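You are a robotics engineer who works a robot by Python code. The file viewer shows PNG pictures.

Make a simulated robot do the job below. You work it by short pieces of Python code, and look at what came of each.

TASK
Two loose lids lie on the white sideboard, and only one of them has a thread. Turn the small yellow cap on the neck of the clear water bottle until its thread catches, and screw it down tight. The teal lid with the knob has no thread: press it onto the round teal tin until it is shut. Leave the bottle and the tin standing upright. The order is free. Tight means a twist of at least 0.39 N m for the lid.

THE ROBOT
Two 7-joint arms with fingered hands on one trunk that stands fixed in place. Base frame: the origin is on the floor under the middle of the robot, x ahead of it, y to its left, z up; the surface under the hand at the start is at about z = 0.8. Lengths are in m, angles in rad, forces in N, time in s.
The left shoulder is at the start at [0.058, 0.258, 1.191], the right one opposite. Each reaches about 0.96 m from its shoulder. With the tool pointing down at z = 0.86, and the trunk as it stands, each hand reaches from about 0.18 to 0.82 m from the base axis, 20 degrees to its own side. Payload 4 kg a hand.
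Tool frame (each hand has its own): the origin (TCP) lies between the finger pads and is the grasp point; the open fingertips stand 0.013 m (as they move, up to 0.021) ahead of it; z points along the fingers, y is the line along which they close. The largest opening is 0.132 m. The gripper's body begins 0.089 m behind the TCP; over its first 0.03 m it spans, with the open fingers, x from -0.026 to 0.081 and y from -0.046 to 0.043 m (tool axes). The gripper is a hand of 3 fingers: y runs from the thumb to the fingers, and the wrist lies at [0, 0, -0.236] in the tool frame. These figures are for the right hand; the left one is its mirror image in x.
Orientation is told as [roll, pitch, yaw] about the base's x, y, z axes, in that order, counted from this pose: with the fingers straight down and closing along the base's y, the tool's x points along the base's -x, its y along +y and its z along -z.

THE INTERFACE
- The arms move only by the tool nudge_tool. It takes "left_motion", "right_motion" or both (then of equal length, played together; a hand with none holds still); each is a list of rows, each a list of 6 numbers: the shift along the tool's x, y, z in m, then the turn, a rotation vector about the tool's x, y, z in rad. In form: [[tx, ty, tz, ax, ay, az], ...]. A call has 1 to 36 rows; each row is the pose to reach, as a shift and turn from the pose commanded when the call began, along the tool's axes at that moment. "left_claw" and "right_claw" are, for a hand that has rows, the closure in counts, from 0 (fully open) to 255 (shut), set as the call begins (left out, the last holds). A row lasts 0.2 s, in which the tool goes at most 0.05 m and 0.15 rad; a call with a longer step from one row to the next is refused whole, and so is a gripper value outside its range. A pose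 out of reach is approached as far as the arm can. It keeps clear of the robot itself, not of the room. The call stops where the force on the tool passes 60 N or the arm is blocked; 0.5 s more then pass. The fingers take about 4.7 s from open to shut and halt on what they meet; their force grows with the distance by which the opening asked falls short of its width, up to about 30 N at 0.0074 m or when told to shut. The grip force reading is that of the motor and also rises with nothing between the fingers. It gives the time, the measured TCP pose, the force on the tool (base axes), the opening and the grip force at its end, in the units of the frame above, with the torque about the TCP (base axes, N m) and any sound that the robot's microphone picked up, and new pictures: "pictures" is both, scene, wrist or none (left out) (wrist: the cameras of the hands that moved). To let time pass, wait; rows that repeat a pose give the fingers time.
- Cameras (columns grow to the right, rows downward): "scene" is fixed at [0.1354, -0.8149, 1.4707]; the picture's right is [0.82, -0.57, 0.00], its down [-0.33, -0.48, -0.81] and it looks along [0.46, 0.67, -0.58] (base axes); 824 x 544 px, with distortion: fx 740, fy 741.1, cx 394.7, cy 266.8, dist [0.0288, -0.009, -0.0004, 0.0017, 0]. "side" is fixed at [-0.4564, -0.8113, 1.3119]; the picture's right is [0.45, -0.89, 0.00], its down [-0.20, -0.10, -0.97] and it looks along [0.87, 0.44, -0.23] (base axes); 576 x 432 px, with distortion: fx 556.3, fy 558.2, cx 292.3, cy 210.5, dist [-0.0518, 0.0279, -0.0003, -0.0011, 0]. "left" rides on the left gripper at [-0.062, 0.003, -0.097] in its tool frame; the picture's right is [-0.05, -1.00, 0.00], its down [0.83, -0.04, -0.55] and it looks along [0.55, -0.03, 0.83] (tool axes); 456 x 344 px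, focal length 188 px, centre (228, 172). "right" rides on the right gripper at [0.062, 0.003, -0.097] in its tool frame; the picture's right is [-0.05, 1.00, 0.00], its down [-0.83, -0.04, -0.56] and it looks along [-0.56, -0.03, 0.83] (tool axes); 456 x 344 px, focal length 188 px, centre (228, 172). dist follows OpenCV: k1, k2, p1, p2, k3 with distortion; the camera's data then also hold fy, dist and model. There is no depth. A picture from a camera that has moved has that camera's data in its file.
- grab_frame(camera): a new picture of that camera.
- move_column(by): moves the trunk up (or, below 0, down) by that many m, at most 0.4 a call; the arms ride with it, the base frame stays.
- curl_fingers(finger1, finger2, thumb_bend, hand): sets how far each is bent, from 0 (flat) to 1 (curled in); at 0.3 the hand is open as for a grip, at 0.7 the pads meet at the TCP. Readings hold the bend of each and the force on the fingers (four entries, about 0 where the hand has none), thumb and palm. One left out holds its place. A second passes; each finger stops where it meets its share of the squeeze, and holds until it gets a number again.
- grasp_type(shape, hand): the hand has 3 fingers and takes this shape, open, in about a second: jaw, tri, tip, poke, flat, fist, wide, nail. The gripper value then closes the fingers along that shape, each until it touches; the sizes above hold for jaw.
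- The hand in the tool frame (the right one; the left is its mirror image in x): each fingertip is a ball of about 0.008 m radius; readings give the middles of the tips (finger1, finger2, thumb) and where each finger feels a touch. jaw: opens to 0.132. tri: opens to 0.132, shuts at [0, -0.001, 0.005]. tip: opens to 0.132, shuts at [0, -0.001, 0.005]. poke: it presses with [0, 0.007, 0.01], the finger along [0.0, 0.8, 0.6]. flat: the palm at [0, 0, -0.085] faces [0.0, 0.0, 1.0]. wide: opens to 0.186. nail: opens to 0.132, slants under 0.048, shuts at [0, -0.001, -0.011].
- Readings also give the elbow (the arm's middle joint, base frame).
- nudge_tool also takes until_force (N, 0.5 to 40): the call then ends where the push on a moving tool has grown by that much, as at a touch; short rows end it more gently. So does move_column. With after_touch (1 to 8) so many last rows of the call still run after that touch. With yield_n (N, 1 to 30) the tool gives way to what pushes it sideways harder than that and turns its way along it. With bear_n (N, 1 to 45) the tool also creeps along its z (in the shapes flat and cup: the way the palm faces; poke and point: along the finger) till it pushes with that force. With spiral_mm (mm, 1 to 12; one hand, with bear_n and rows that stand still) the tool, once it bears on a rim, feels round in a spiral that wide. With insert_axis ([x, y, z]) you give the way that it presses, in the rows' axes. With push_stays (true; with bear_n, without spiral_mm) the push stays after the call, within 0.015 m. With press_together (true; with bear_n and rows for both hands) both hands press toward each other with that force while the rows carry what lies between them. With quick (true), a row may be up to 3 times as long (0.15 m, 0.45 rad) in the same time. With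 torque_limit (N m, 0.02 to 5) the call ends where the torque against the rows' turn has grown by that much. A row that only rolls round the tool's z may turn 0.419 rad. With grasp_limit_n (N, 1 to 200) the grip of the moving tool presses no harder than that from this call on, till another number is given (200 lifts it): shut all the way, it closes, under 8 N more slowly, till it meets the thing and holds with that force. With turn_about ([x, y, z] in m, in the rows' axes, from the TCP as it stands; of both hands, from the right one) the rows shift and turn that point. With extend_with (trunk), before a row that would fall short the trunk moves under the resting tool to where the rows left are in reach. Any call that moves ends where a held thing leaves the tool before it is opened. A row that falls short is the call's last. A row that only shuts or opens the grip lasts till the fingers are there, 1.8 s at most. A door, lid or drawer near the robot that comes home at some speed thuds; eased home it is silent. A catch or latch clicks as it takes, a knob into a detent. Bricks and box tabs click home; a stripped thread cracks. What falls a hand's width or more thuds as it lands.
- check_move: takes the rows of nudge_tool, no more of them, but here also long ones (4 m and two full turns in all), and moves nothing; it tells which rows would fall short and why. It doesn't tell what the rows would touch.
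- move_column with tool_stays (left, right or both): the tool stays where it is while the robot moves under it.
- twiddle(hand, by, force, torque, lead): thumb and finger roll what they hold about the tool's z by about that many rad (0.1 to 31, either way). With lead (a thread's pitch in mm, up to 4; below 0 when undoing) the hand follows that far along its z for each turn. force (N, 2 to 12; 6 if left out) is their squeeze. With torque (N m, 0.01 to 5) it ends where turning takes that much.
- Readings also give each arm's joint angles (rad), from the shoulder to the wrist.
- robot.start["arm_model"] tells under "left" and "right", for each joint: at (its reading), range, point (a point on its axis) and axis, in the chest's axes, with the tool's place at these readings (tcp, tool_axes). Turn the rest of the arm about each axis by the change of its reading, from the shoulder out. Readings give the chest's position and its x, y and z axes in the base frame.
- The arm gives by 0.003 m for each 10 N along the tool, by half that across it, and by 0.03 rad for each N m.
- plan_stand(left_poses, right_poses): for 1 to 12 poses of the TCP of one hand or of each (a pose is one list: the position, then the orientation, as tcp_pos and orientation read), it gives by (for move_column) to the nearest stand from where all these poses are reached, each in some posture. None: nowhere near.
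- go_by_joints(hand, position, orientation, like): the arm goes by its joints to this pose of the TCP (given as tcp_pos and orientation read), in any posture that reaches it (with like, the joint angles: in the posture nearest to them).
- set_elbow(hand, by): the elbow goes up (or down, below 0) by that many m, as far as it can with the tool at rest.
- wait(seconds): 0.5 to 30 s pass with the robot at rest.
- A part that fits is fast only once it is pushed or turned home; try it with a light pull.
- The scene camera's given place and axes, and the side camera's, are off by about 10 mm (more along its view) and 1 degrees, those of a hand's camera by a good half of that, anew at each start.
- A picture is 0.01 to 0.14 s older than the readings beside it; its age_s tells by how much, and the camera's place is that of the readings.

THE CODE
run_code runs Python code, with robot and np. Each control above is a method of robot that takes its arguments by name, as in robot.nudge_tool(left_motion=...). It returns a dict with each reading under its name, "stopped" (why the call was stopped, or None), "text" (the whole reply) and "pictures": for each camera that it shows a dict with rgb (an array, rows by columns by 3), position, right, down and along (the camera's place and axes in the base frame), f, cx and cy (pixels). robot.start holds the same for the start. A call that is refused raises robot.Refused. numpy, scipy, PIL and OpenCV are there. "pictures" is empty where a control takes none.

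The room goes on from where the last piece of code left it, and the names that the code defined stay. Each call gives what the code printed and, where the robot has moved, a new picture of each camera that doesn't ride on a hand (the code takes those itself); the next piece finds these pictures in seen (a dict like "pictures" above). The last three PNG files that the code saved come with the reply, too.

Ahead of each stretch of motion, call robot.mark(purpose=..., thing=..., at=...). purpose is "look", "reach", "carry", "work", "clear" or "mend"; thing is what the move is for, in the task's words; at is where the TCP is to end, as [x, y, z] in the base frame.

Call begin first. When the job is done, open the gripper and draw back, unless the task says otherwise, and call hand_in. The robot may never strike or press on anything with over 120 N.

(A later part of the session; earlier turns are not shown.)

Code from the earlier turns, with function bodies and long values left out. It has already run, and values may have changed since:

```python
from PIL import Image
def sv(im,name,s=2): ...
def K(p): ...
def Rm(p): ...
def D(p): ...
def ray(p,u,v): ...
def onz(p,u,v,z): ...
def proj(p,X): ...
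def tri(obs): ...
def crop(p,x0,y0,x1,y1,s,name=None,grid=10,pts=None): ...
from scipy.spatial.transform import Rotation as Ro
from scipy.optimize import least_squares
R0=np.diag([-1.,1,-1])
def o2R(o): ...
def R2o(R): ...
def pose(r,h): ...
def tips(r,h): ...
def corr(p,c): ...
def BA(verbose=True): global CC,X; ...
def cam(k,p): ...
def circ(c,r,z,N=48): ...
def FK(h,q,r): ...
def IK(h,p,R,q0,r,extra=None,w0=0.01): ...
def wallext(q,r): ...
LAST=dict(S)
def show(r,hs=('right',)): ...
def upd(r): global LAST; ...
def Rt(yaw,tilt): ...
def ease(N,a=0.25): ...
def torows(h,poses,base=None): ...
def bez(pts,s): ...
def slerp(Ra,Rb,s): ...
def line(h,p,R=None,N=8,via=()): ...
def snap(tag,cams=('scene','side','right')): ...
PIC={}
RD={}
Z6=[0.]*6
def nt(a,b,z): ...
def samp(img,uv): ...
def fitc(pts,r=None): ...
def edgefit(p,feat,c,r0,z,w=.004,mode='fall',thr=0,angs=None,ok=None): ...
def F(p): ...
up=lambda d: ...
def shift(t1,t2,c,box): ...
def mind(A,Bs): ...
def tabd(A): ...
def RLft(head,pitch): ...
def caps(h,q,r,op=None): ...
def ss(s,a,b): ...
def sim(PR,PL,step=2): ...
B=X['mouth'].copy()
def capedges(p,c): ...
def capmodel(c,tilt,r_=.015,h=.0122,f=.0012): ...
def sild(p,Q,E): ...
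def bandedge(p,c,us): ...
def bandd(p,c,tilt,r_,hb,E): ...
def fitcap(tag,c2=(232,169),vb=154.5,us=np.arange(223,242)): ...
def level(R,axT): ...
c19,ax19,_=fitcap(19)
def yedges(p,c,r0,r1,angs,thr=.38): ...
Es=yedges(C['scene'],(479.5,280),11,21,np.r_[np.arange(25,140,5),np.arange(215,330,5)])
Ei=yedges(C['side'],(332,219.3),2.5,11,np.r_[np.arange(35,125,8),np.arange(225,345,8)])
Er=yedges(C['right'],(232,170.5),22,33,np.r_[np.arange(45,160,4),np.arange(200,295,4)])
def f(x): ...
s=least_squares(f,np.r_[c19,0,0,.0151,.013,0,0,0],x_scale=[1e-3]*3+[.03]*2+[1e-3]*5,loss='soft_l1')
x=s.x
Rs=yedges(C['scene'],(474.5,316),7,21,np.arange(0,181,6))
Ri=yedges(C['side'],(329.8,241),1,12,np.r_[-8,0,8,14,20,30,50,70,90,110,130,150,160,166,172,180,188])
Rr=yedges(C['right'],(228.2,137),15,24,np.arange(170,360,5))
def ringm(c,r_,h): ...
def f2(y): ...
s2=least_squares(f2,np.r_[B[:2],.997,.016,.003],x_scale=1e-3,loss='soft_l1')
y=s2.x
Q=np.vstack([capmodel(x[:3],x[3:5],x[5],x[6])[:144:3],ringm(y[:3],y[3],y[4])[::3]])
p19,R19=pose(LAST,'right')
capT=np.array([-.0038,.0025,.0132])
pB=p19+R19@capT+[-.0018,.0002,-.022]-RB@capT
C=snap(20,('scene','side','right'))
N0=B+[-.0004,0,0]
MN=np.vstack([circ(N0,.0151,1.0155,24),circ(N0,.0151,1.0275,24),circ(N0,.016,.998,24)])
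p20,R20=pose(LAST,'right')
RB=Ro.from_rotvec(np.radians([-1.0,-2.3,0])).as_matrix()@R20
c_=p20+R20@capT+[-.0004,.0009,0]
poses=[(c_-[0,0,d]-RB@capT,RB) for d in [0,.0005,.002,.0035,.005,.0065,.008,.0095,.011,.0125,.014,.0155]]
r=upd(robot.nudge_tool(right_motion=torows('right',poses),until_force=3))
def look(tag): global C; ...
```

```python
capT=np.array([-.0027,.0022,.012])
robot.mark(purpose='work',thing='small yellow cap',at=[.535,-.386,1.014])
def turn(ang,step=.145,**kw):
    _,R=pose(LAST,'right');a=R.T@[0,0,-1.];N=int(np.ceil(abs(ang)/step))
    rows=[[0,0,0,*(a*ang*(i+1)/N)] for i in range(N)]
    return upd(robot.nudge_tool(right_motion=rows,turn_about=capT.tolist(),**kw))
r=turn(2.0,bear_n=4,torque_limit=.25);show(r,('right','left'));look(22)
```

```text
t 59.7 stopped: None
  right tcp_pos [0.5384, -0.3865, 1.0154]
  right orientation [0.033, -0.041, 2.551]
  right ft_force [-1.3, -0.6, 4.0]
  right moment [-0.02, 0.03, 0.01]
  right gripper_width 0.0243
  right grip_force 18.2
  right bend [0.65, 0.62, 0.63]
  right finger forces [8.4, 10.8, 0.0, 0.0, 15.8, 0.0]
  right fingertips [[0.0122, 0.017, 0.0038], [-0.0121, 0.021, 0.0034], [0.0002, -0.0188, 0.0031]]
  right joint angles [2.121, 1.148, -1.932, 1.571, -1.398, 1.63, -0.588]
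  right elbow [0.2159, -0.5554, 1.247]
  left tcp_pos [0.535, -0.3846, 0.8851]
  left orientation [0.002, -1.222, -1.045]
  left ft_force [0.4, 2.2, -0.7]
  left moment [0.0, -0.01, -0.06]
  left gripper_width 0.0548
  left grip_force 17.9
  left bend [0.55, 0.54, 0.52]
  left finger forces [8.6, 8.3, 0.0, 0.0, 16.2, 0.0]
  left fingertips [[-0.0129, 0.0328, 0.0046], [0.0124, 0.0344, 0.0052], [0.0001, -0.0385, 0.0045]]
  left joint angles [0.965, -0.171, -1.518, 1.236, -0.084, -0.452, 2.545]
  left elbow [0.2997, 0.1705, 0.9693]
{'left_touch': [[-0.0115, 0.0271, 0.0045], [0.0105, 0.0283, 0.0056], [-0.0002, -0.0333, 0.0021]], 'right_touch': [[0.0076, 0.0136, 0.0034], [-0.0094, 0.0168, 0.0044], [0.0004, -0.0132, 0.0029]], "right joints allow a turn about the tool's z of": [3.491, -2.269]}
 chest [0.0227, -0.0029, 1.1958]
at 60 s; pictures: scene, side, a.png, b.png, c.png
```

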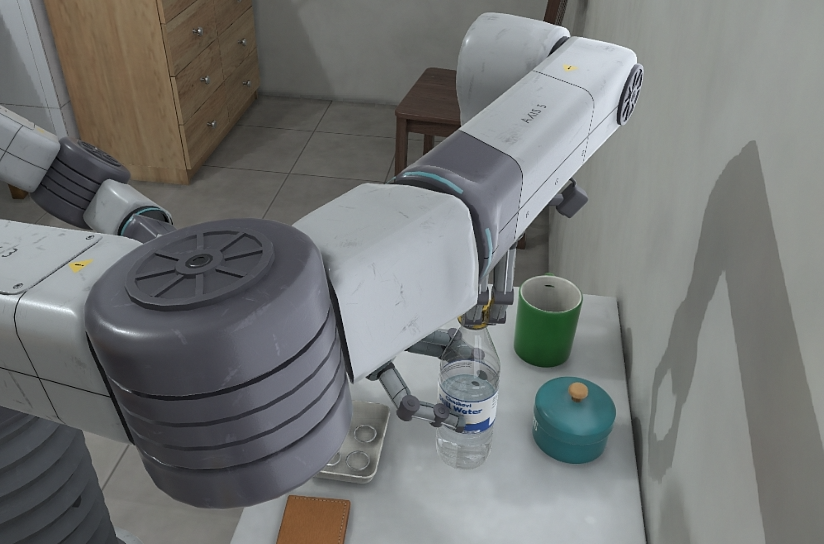

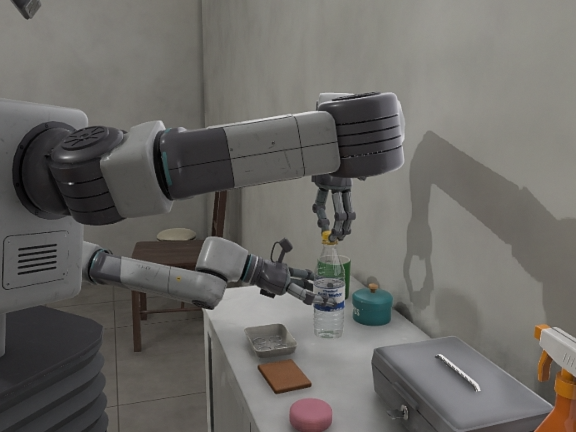

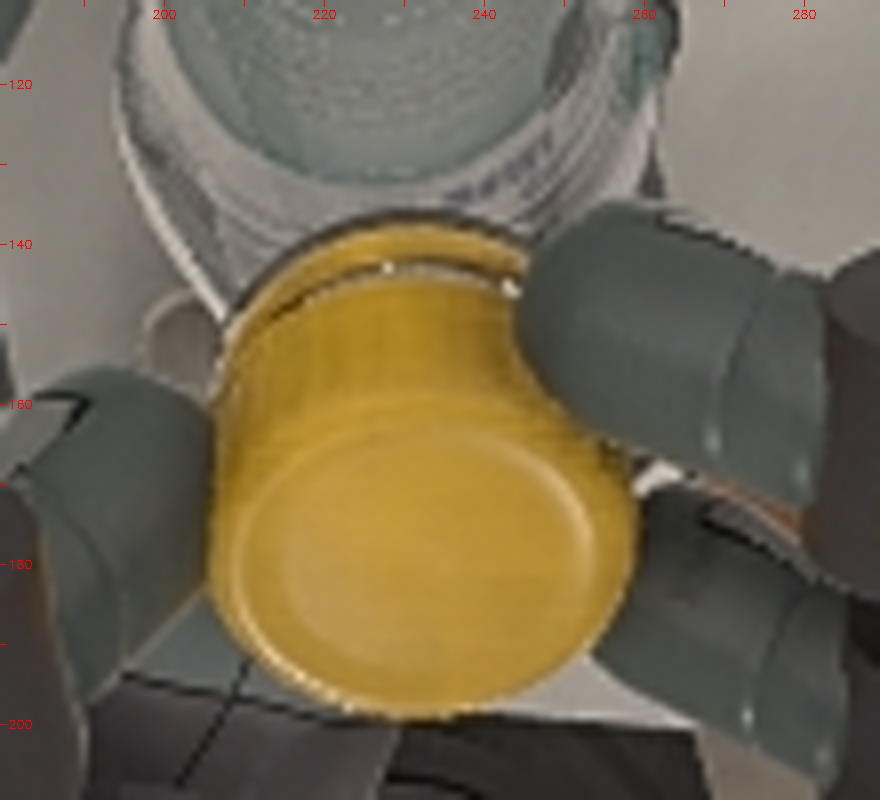

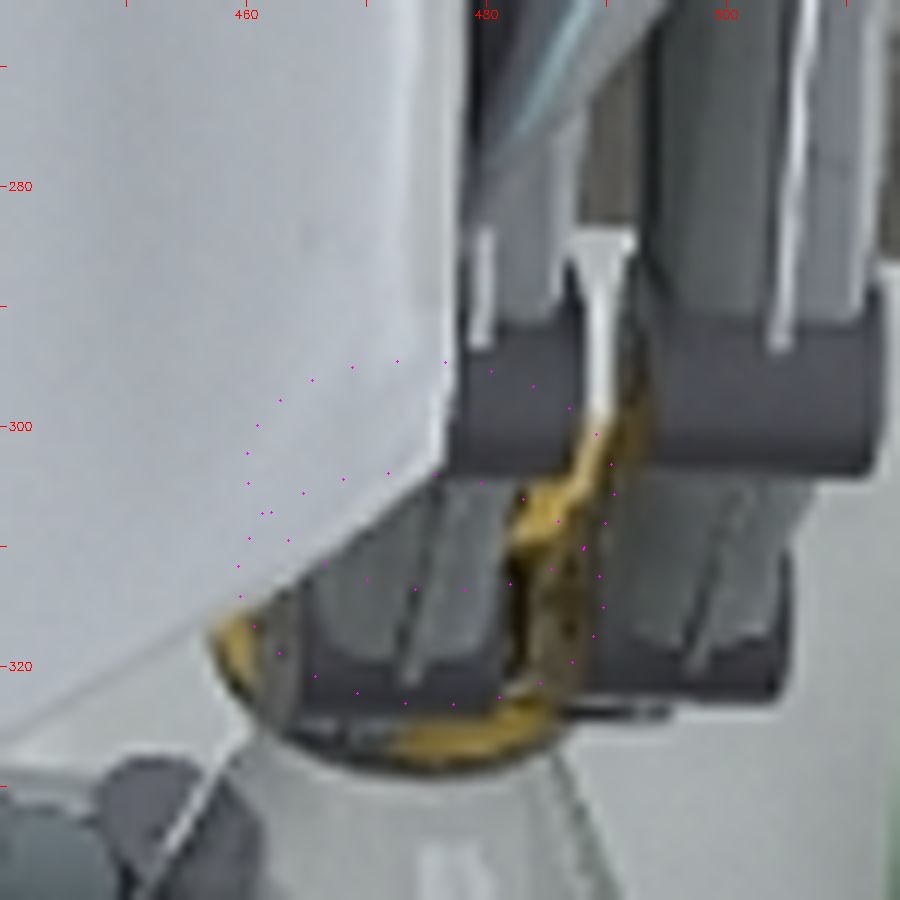

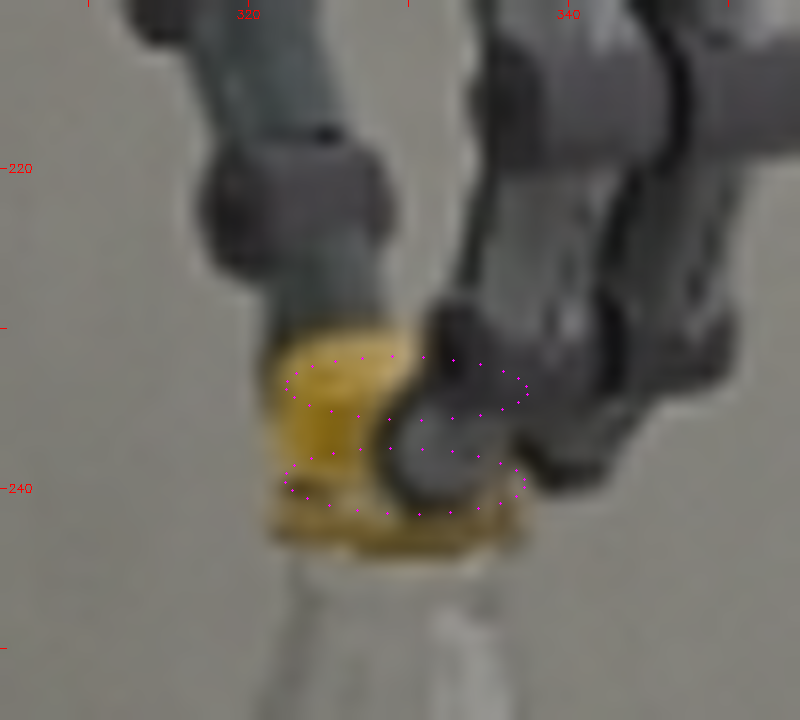

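```python
r=turn(3.35,bear_n=4,torque_limit=.3);show(r,('right','left'));look(23)
```

```text
t 65.8 stopped: None
  right tcp_pos [0.5282, -0.3843, 1.0131]
  right orientation [0.037, -0.044, -0.792]
  right ft_force [-1.4, 2.1, 3.3]
  right moment [0.0, -0.04, 0.21]
  right gripper_width 0.0236
  right grip_force 18.4
  right bend [0.69, 0.61, 0.64]
  right finger forces [1.4, 12.5, 0.0, 0.1, 11.2, 0.0]
  right fingertips [[0.0115, 0.0108, 0.0022], [-0.0115, 0.0236, 0.0039], [0.0001, -0.0173, 0.002]]
  right joint angles [2.049, 1.248, -1.812, 1.702, -1.492, 1.58, 2.803]
  right elbow [0.1895, -0.5708, 1.2295]
  left tcp_pos [0.5362, -0.3847, 0.885]
  left orientation [-0.006, -1.221, -1.044]
  left ft_force [3.1, -3.4, 0.9]
  left moment [0.01, 0.1, -0.16]
  left gripper_width 0.055
  left grip_force 17.9
  left bend [0.55, 0.54, 0.52]
  left finger forces [10.6, 8.7, 0.1, 0.1, 16.3, 0.0]
  left fingertips [[-0.0129, 0.0328, 0.0046], [0.0124, 0.0344, 0.0052], [0.0001, -0.0385, 0.0045]]
  left joint angles [0.972, -0.173, -1.522, 1.232, -0.072, -0.445, 2.543]
  left elbow [0.304, 0.1672, 0.9695]
{'left_touch': [[-0.0109, 0.0281, 0.0032], [0.0112, 0.0276, 0.006], [0.0002, -0.0327, 0.0011]], 'right_touch': [[0.005, 0.0084, 0.0034], [-0.0112, 0.0181, 0.004], [-0.0022, -0.0125, 0.0033]], "right joints allow a turn about the tool's z of": [0.175, -5.76]}
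 chest [0.0226, -0.0029, 1.1958]
at 66 s; pictures: scene, side, a.png, b.png, c.png
```

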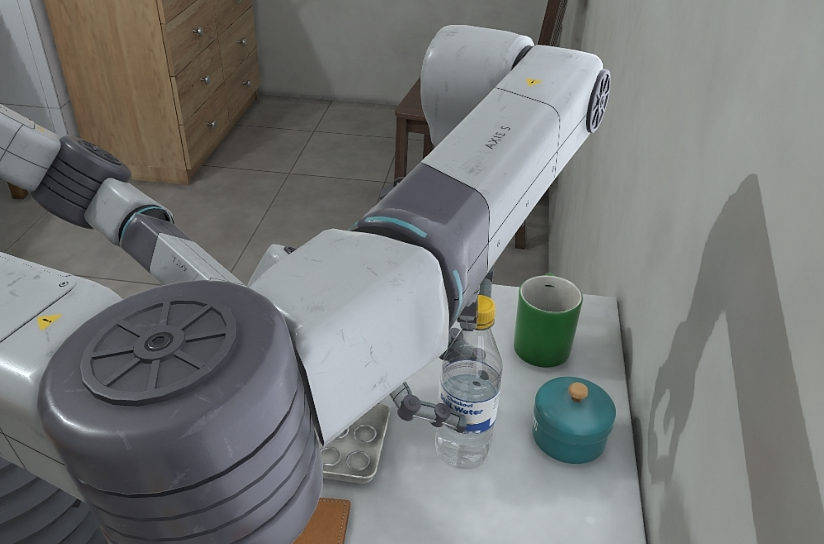

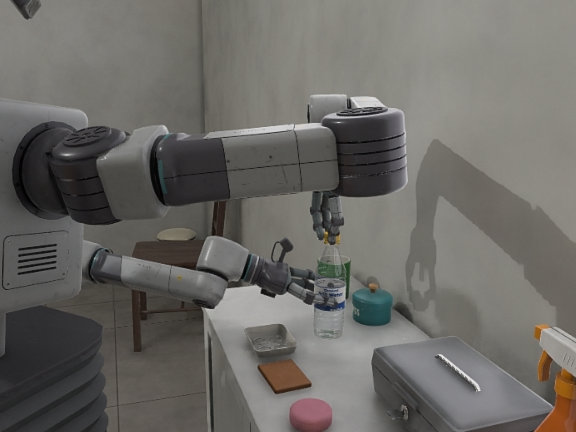

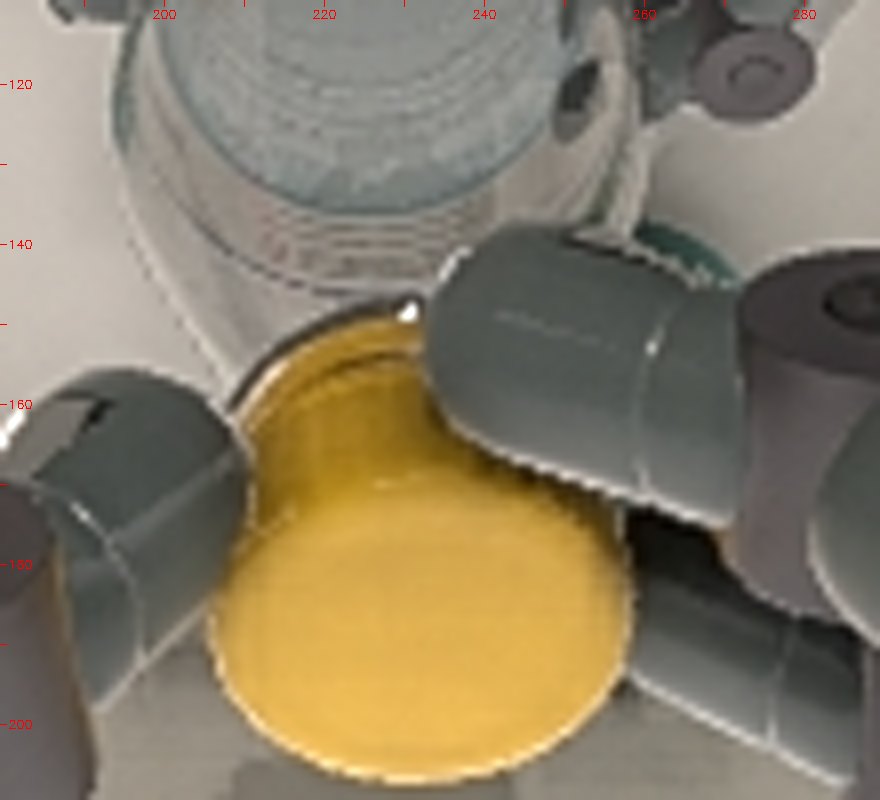

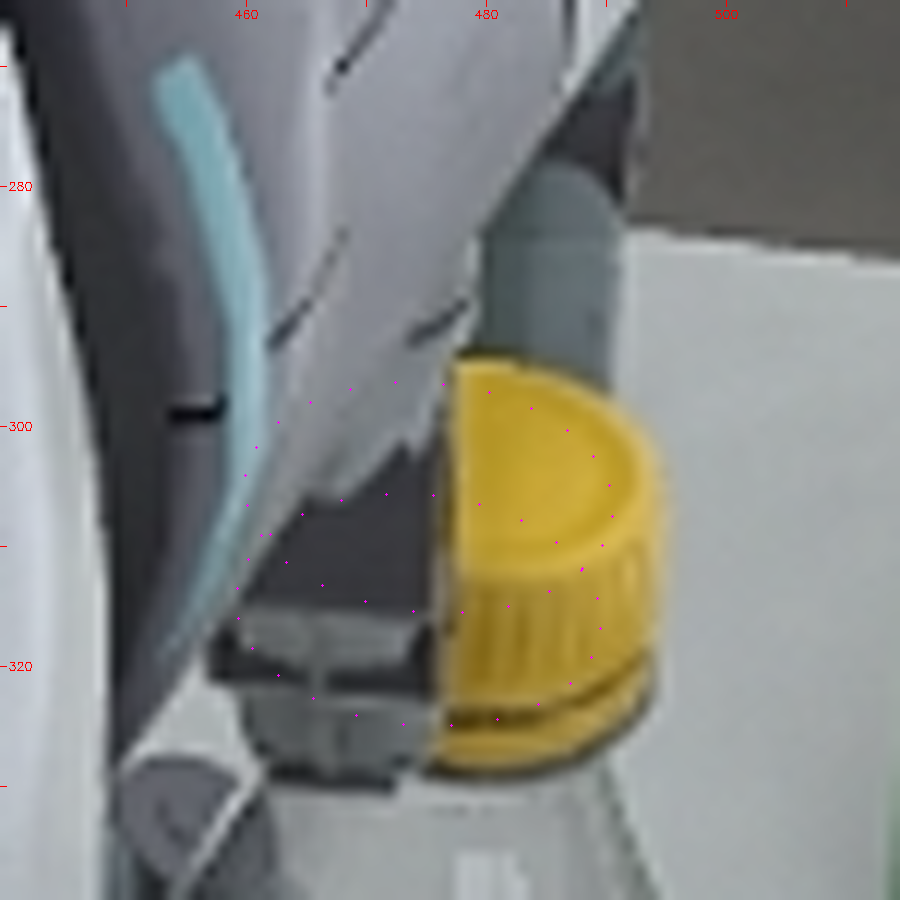

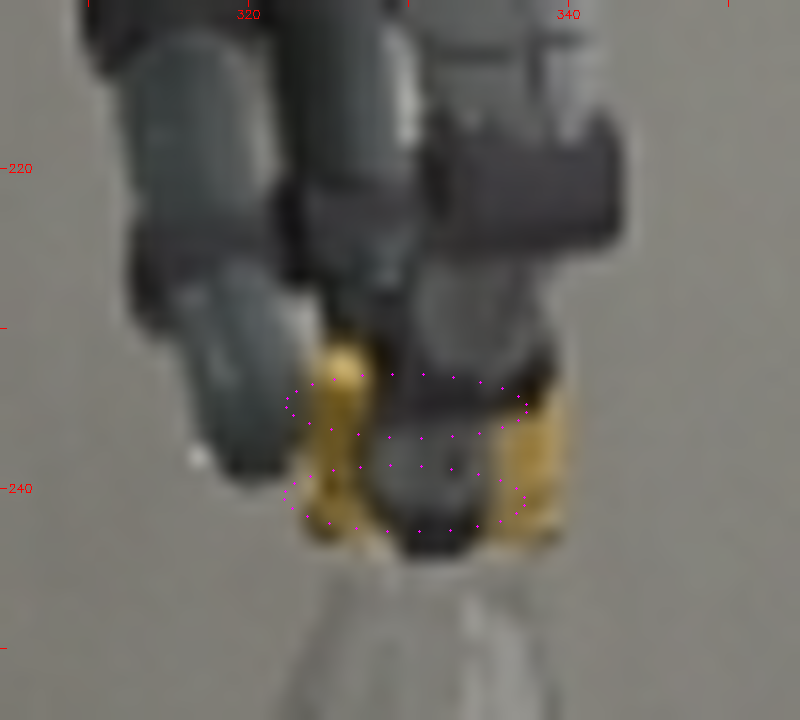

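```python
p23,R23=pose(LAST,'right');base=(p23+[.0005,-.0007,-.0018],R23)
Rv=Rt(-.792,0);pc_=np.array([.5352,-.3860,1.0132])
poses=[(base[0]+[0,0,.001],R23),(base[0]+[0,0,.0018],R23),((base[0]+pc_)/2+[0,0,.001],slerp(R23,Rv,.5)),(pc_,Rv)]+[(pc_,Rt(-.792+2.2*s,0)) for s in ease(7,.2)]
rows=torows('right',poses,base)
r=upd(robot.nudge_tool(right_motion=rows,left_motion=[Z6]*len(rows),right_claw=170,left_claw=255,grasp_limit_n=26));show(r,('right','left'));look(24)
crop(C['right'],150,110,310,220,6,'a.png',pts=proj(C['right'],tips(r,'right')));
```

```text
max step 0.0033 0.38500000000000045
t 70.1 stopped: None
  right tcp_pos [0.5358, -0.3883, 1.0136]
  right orientation [0.006, 0.002, 1.405]
  right ft_force [0.0, -0.3, 0.3]
  right moment [0.01, 0.01, 0.01]
  right gripper_width 0.0429
  right grip_force 0.0
  right bend [0.57, 0.57, 0.57]
  right finger forces [0.1, 0.0, 0.0, 0.0, 0.1, 0.1]
  right fingertips [[0.0121, 0.0299, 0.005], [-0.0115, 0.0294, 0.005], [-0.0002, -0.0311, 0.0051]]
  right joint angles [1.998, 1.199, -1.768, 1.618, -1.47, 1.637, 0.578]
  right elbow [0.2048, -0.5631, 1.2281]
  left tcp_pos [0.5352, -0.3833, 0.8853]
  left orientation [-0.001, -1.22, -1.041]
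  left ft_force [0.3, -0.1, -1.0]
  left moment [0.04, 0.02, 0.01]
  left gripper_width 0.0538
  left grip_force 26.4
  left bend [0.56, 0.55, 0.52]
  left finger forces [12.8, 11.8, 0.1, 0.0, 23.3, 0.0]
  left fingertips [[-0.0112, 0.0323, 0.0054], [0.0119, 0.0329, 0.0052], [0.0001, -0.0384, 0.0038]]
  left joint angles [0.963, -0.171, -1.517, 1.234, -0.086, -0.45, 2.546]
  left elbow [0.2972, 0.1697, 0.9687]
{'left_touch': [[-0.0112, 0.0275, 0.0033], [0.0108, 0.0281, 0.0064], [-0.0004, -0.033, 0.0008]], "left joints allow a turn about the tool's z of": [2.793, -0.698], "right joints allow a turn about the tool's z of": [2.443, -3.491]}
 chest [0.0235, -0.0043, 1.1962]
at 70 s; pictures: scene, side, b.png, c.png, a.png
```

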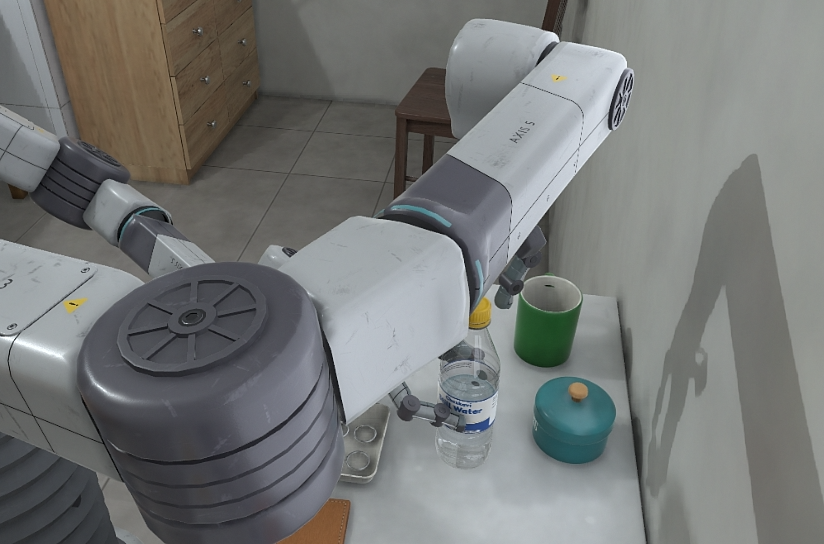

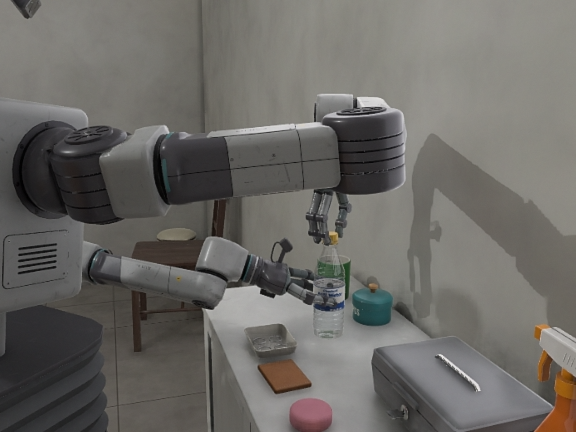

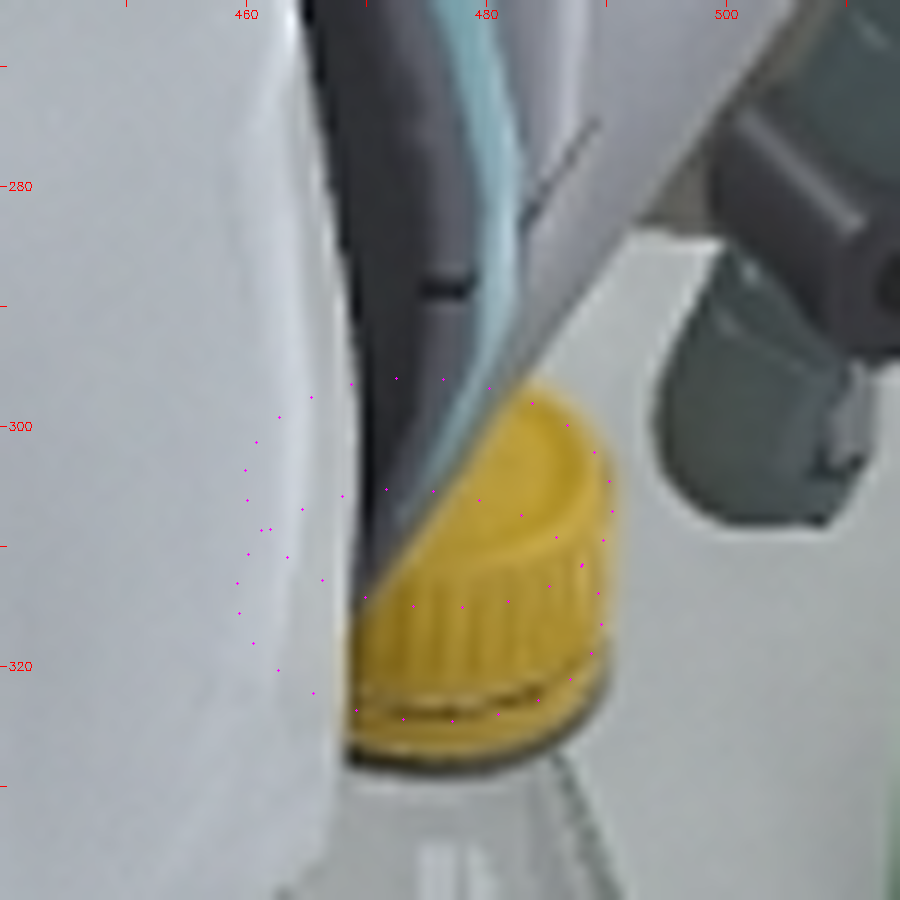

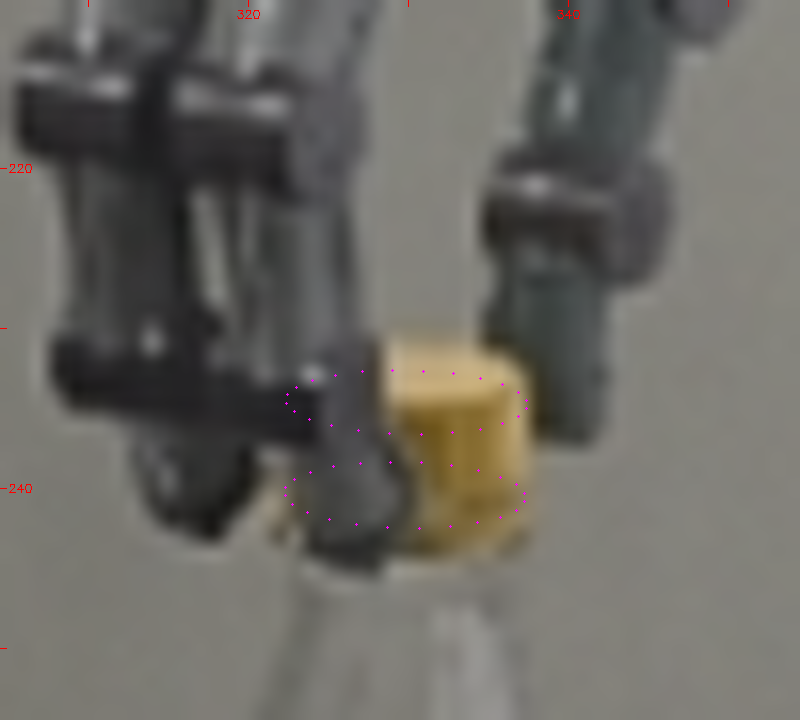

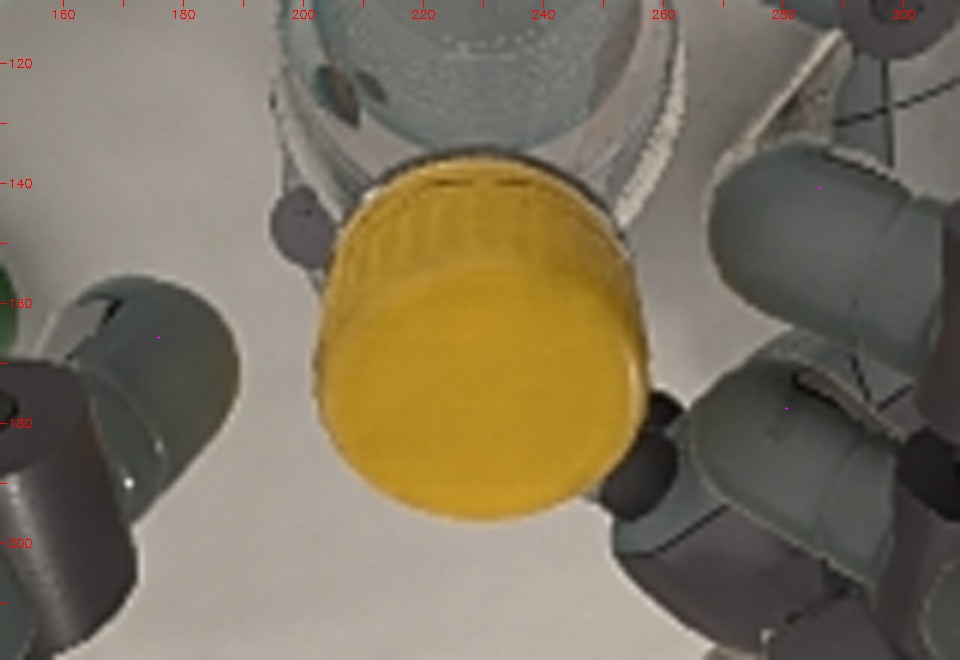

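```python
L_=[]
for tag in RD:
    if (tag,'right') in PIC:
        p,R=pose(RD[tag],'right');pc=PIC[(tag,'right')];L_.append([R.T@(pc['position']-p),R.T@pc['right'],R.T@pc['down'],R.T@pc['along']])
mt=np.mean(L_,0);print(mt)
def toolcam(tag):
    q=dict(PIC[(tag,'right')]);q['position'],q['right'],q['down'],q['along']=mt@R0.T;return cam('right',q)
def capintool(tag,c2,angs):
    p=toolcam(tag);E=yedges(p,c2,18,34,angs)
    s=least_squares(lambda x:sild(p,capmodel(x,(0,0),.0151,.0131),E),[0,0,-.012],x_scale=1e-3,loss='soft_l1',f_scale=.2);print(tag,R0.T@s.x,np.median(abs(s.fun)));return R0.T@s.x,crop(p,150,110,310,220,6,pts=np.vstack([E,proj(p,np.array(RD[tag]['right_fingertips'])@R0.T)]))
capintool(16,(229.5,166),np.arange(-15,196,4))
ct,a=capintool(24,(229.5,171),np.arange(-15,196,4));Image.fromarray(a).save('a.png')
p24,R24=pose(LAST,'right');print(R24.T@(np.r_[N0[:2],1.002]-p24))
```

```text
[[ 0.0626  0.0032 -0.0977]
 [-0.0521  0.9986  0.0001]
 [-0.8307 -0.0433 -0.555 ]
 [-0.5542 -0.029   0.8318]]
16 [-0.0037  0.0008  0.02  ] 0.0924575437499584
24 [-0.0023  0.0009  0.0124] 0.11592980128568797
[-0.0021  0.0008  0.0116]
at 70 s; pictures: a.png
```

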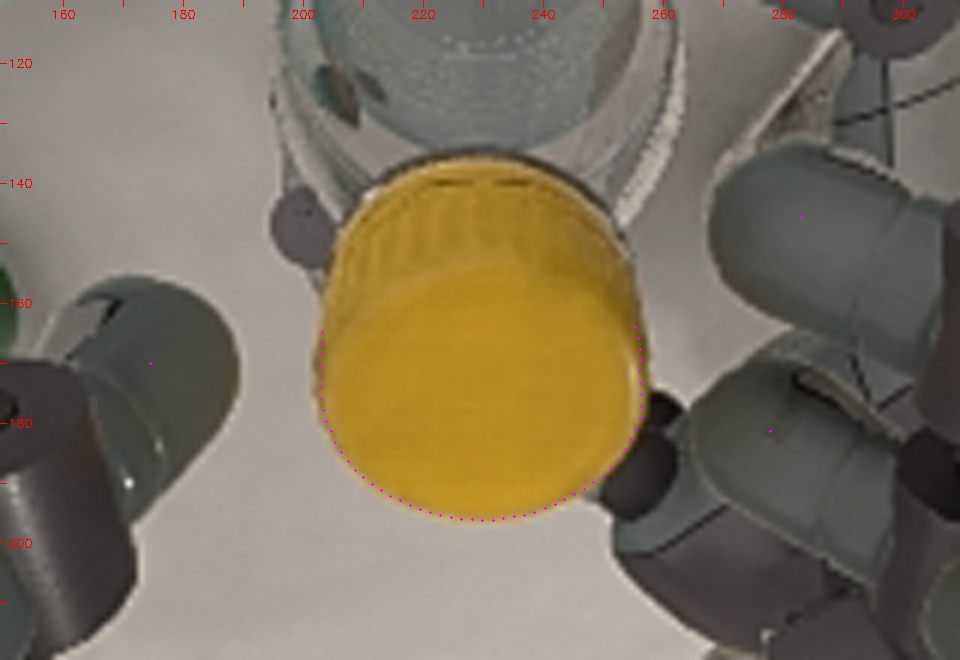

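```python
r=upd(robot.nudge_tool(right_motion=[[-.0029,-.0004,0,0,0,0]],right_claw=180));m0=r['right_moment']
r=upd(robot.nudge_tool(right_motion=[Z6],right_claw=255,grasp_limit_n=200));show(r,('right','left'));look(25)
ct,a=capintool(25,(230,167),np.r_[np.arange(45,150,4)])
tp_=np.array(r['right_fingertips']);print(fitc(tp_))
```

```text
t 72.3 stopped: None
  right tcp_pos [0.5369, -0.384, 1.013]
  right orientation [0.008, 0.004, 1.403]
  right ft_force [-0.1, -0.2, 0.2]
  right moment [0.0, 0.0, 0.0]
  right gripper_width 0.0229
  right grip_force 22.5
  right bend [0.63, 0.65, 0.63]
  right finger forces [11.2, 8.6, 0.1, 0.0, 18.2, 0.0]
  right fingertips [[0.0123, 0.0203, 0.0051], [-0.0122, 0.0172, 0.005], [0.0, -0.0198, 0.0028]]
  right joint angles [1.995, 1.192, -1.768, 1.618, -1.47, 1.634, 0.586]
  right elbow [0.2104, -0.562, 1.2253]
  left tcp_pos [0.5353, -0.3834, 0.8853]
  left orientation [-0.003, -1.22, -1.041]
  left ft_force [0.5, -0.9, -0.5]
  left moment [0.01, 0.03, -0.02]
  left gripper_width 0.0538
  left grip_force 25.7
  left bend [0.55, 0.55, 0.52]
  left finger forces [13.0, 11.8, 0.0, 0.0, 23.2, 0.1]
  left fingertips [[-0.0112, 0.0323, 0.0054], [0.0127, 0.0334, 0.0045], [0.0001, -0.0384, 0.0038]]
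  left joint angles [0.963, -0.171, -1.517, 1.234, -0.086, -0.45, 2.546]
  left elbow [0.2972, 0.1697, 0.9687]
{'left_mean force': [0.7, -0.25, 0.2], 'left_touch': [[-0.0116, 0.0272, 0.0032], [0.0118, 0.028, 0.0057], [-0.0003, -0.033, 0.0015]], 'right_mean force': [-0.45, 0.04, 0.27], 'right_touch': [[0.0098, 0.0161, 0.0052], [-0.0079, 0.0127, 0.0042], [-0.0006, -0.0137, 0.0028]], "right joints allow a turn about the tool's z of": [2.443, -3.491]}
 chest [0.0236, -0.0043, 1.1962]
25 [0.0014 0.0011 0.0102] 0.07069783387242978
(array([0.0022, 0.0014, 0.0214]), np.float64(0.0), 3)
at 72 s; pictures: scene, side, a.png, b.png, c.png
```

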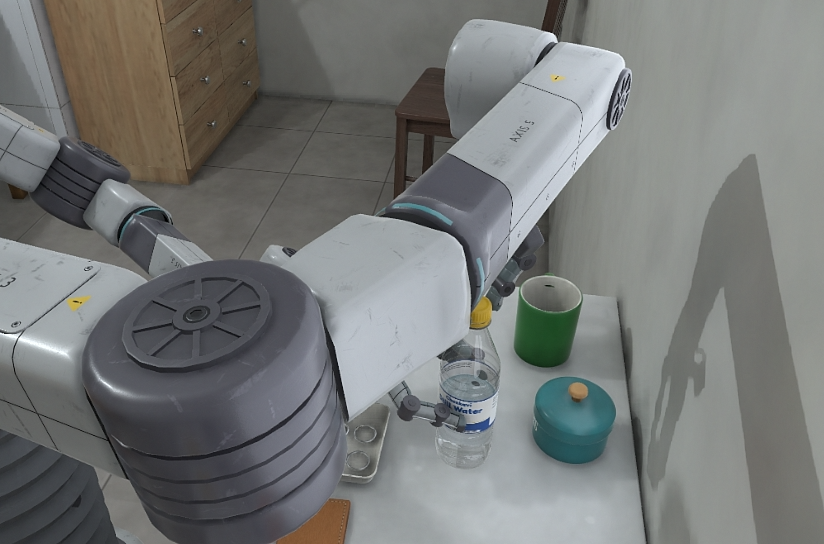

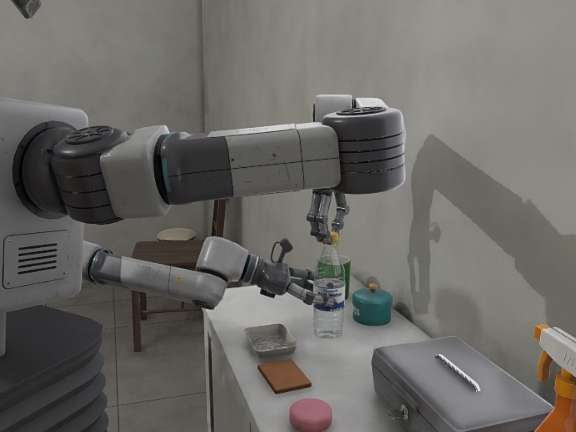

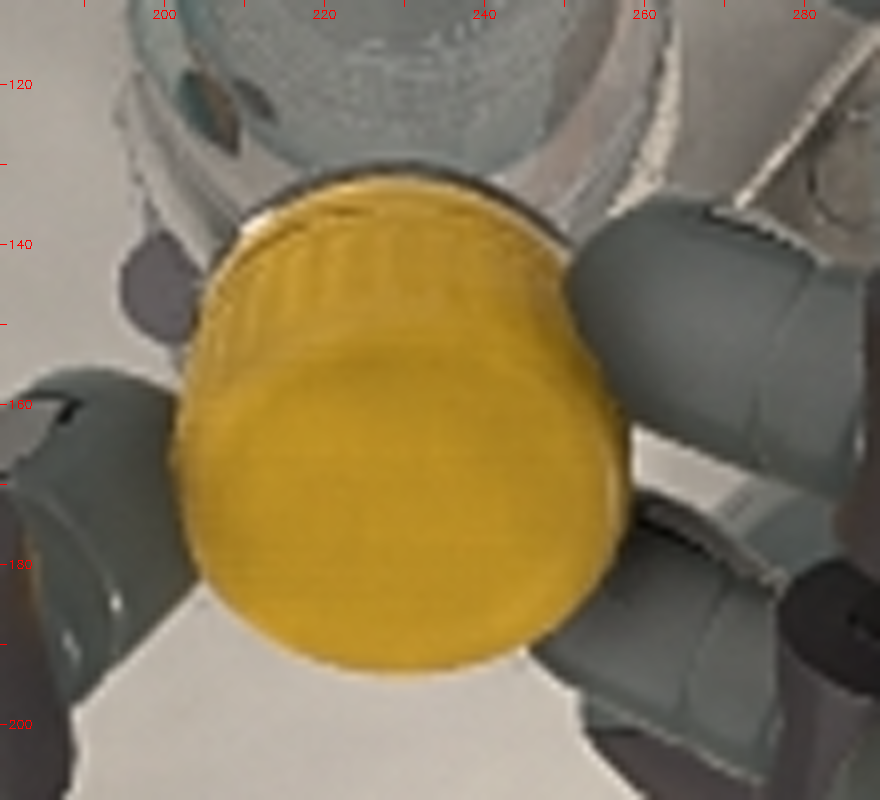

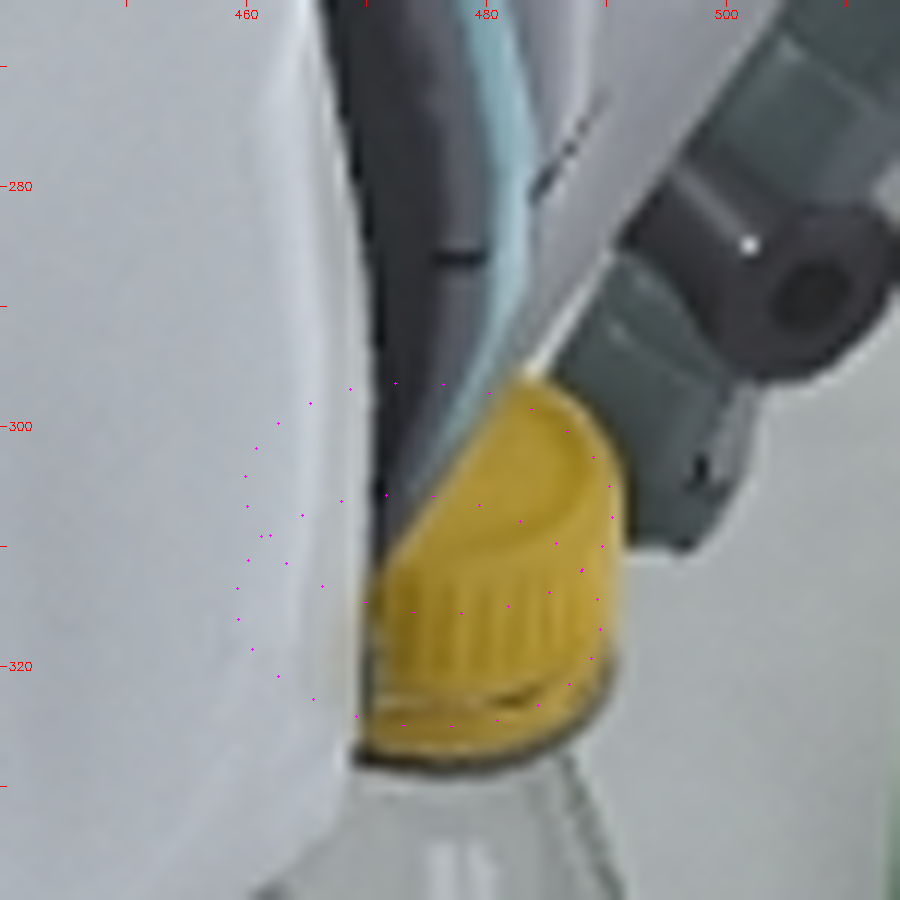

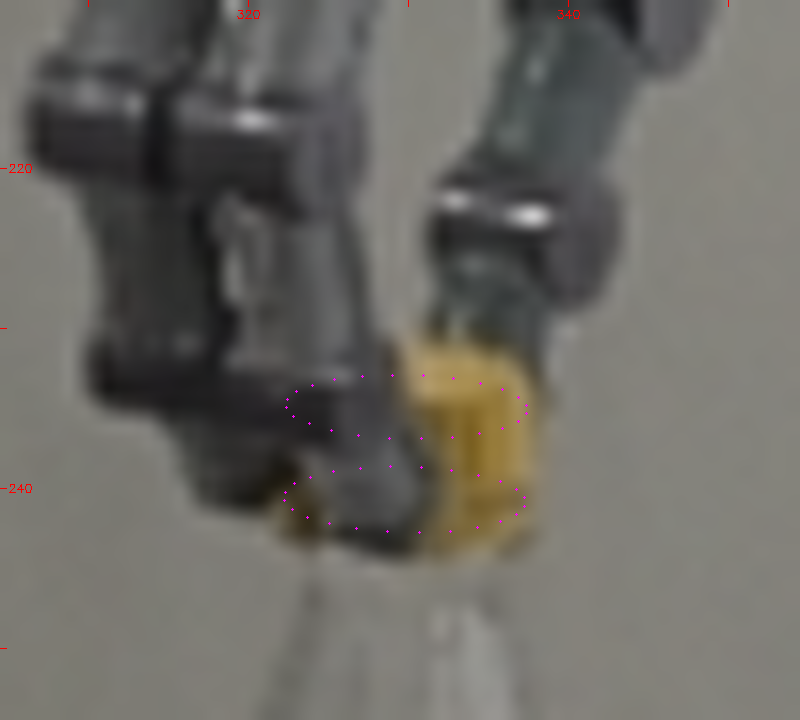

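```python
capT=np.array([.0018,.0013,.005])
rows=[Z6]*2+[[0,0,0,0,0,.06*i] for i in range(1,19)]
r=upd(robot.nudge_tool(right_motion=rows,turn_about=capT.tolist(),bear_n=3,torque_limit=.5));show(r,('right','left'));look(26)
print(fitc(np.array(r['right_fingertips'])))
Image.fromarray(np.hstack([crop(PIC[(t,'left')],150,60,370,270,3) for t in (25,26)])).save('c.png')
```

```text
t 76.1 stopped: stopped in row 10 (right hand): the torque grew by the amount asked; the commanded pose is now the measured one
  right tcp_pos [0.5382, -0.3845, 1.0113]
  right orientation [0.006, 0.007, 1.03]
  right ft_force [0.3, 1.2, 1.4]
  right moment [-0.01, 0.06, 0.32]
  right gripper_width 0.0228
  right grip_force 29.9
  right bend [0.62, 0.66, 0.63]
  right finger forces [20.8, 10.2, 0.1, 0.0, 30.2, 0.0]
  right fingertips [[0.0118, 0.0207, 0.0044], [-0.0123, 0.0144, 0.0037], [0.0, -0.0192, 0.003]]
  right joint angles [1.977, 1.19, -1.749, 1.611, -1.473, 1.639, 0.956]
  right elbow [0.2101, -0.5614, 1.226]
  left tcp_pos [0.5349, -0.3849, 0.8849]
  left orientation [0.008, -1.218, -1.075]
  left ft_force [-0.3, 0.3, 0.8]
  left moment [0.03, -0.05, -0.33]
  left gripper_width 0.054
  left grip_force 25.8
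  left bend [0.55, 0.55, 0.52]
  left finger forces [13.6, 12.0, 0.0, 0.1, 23.0, 0.0]
  left fingertips [[-0.0112, 0.0323, 0.0054], [0.0127, 0.0334, 0.0045], [-0.0003, -0.0363, 0.0045]]
  left joint angles [0.984, -0.166, -1.532, 1.234, -0.051, -0.429, 2.532]
  left elbow [0.3045, 0.1712, 0.9719]
{'left_touch': [[-0.0109, 0.0272, 0.0027], [0.0106, 0.0289, 0.0054], [0.0, -0.0323, 0.0018]], 'right_touch': [[0.0097, 0.0163, 0.0046], [-0.0068, 0.0116, 0.004], [0.001, -0.0133, 0.0035]], "right joints allow a turn about the tool's z of": [1.92, -3.84], 'stopped in row 10 (right hand)': 'the torque grew by the amount asked; the commanded pose is now the measured one'}
 chest [0.0235, -0.004, 1.1962]
(array([0.004 , 0.0013, 0.0209]), np.float64(0.0), 3)
at 76 s; pictures: scene, side, a.png, b.png, c.png
```

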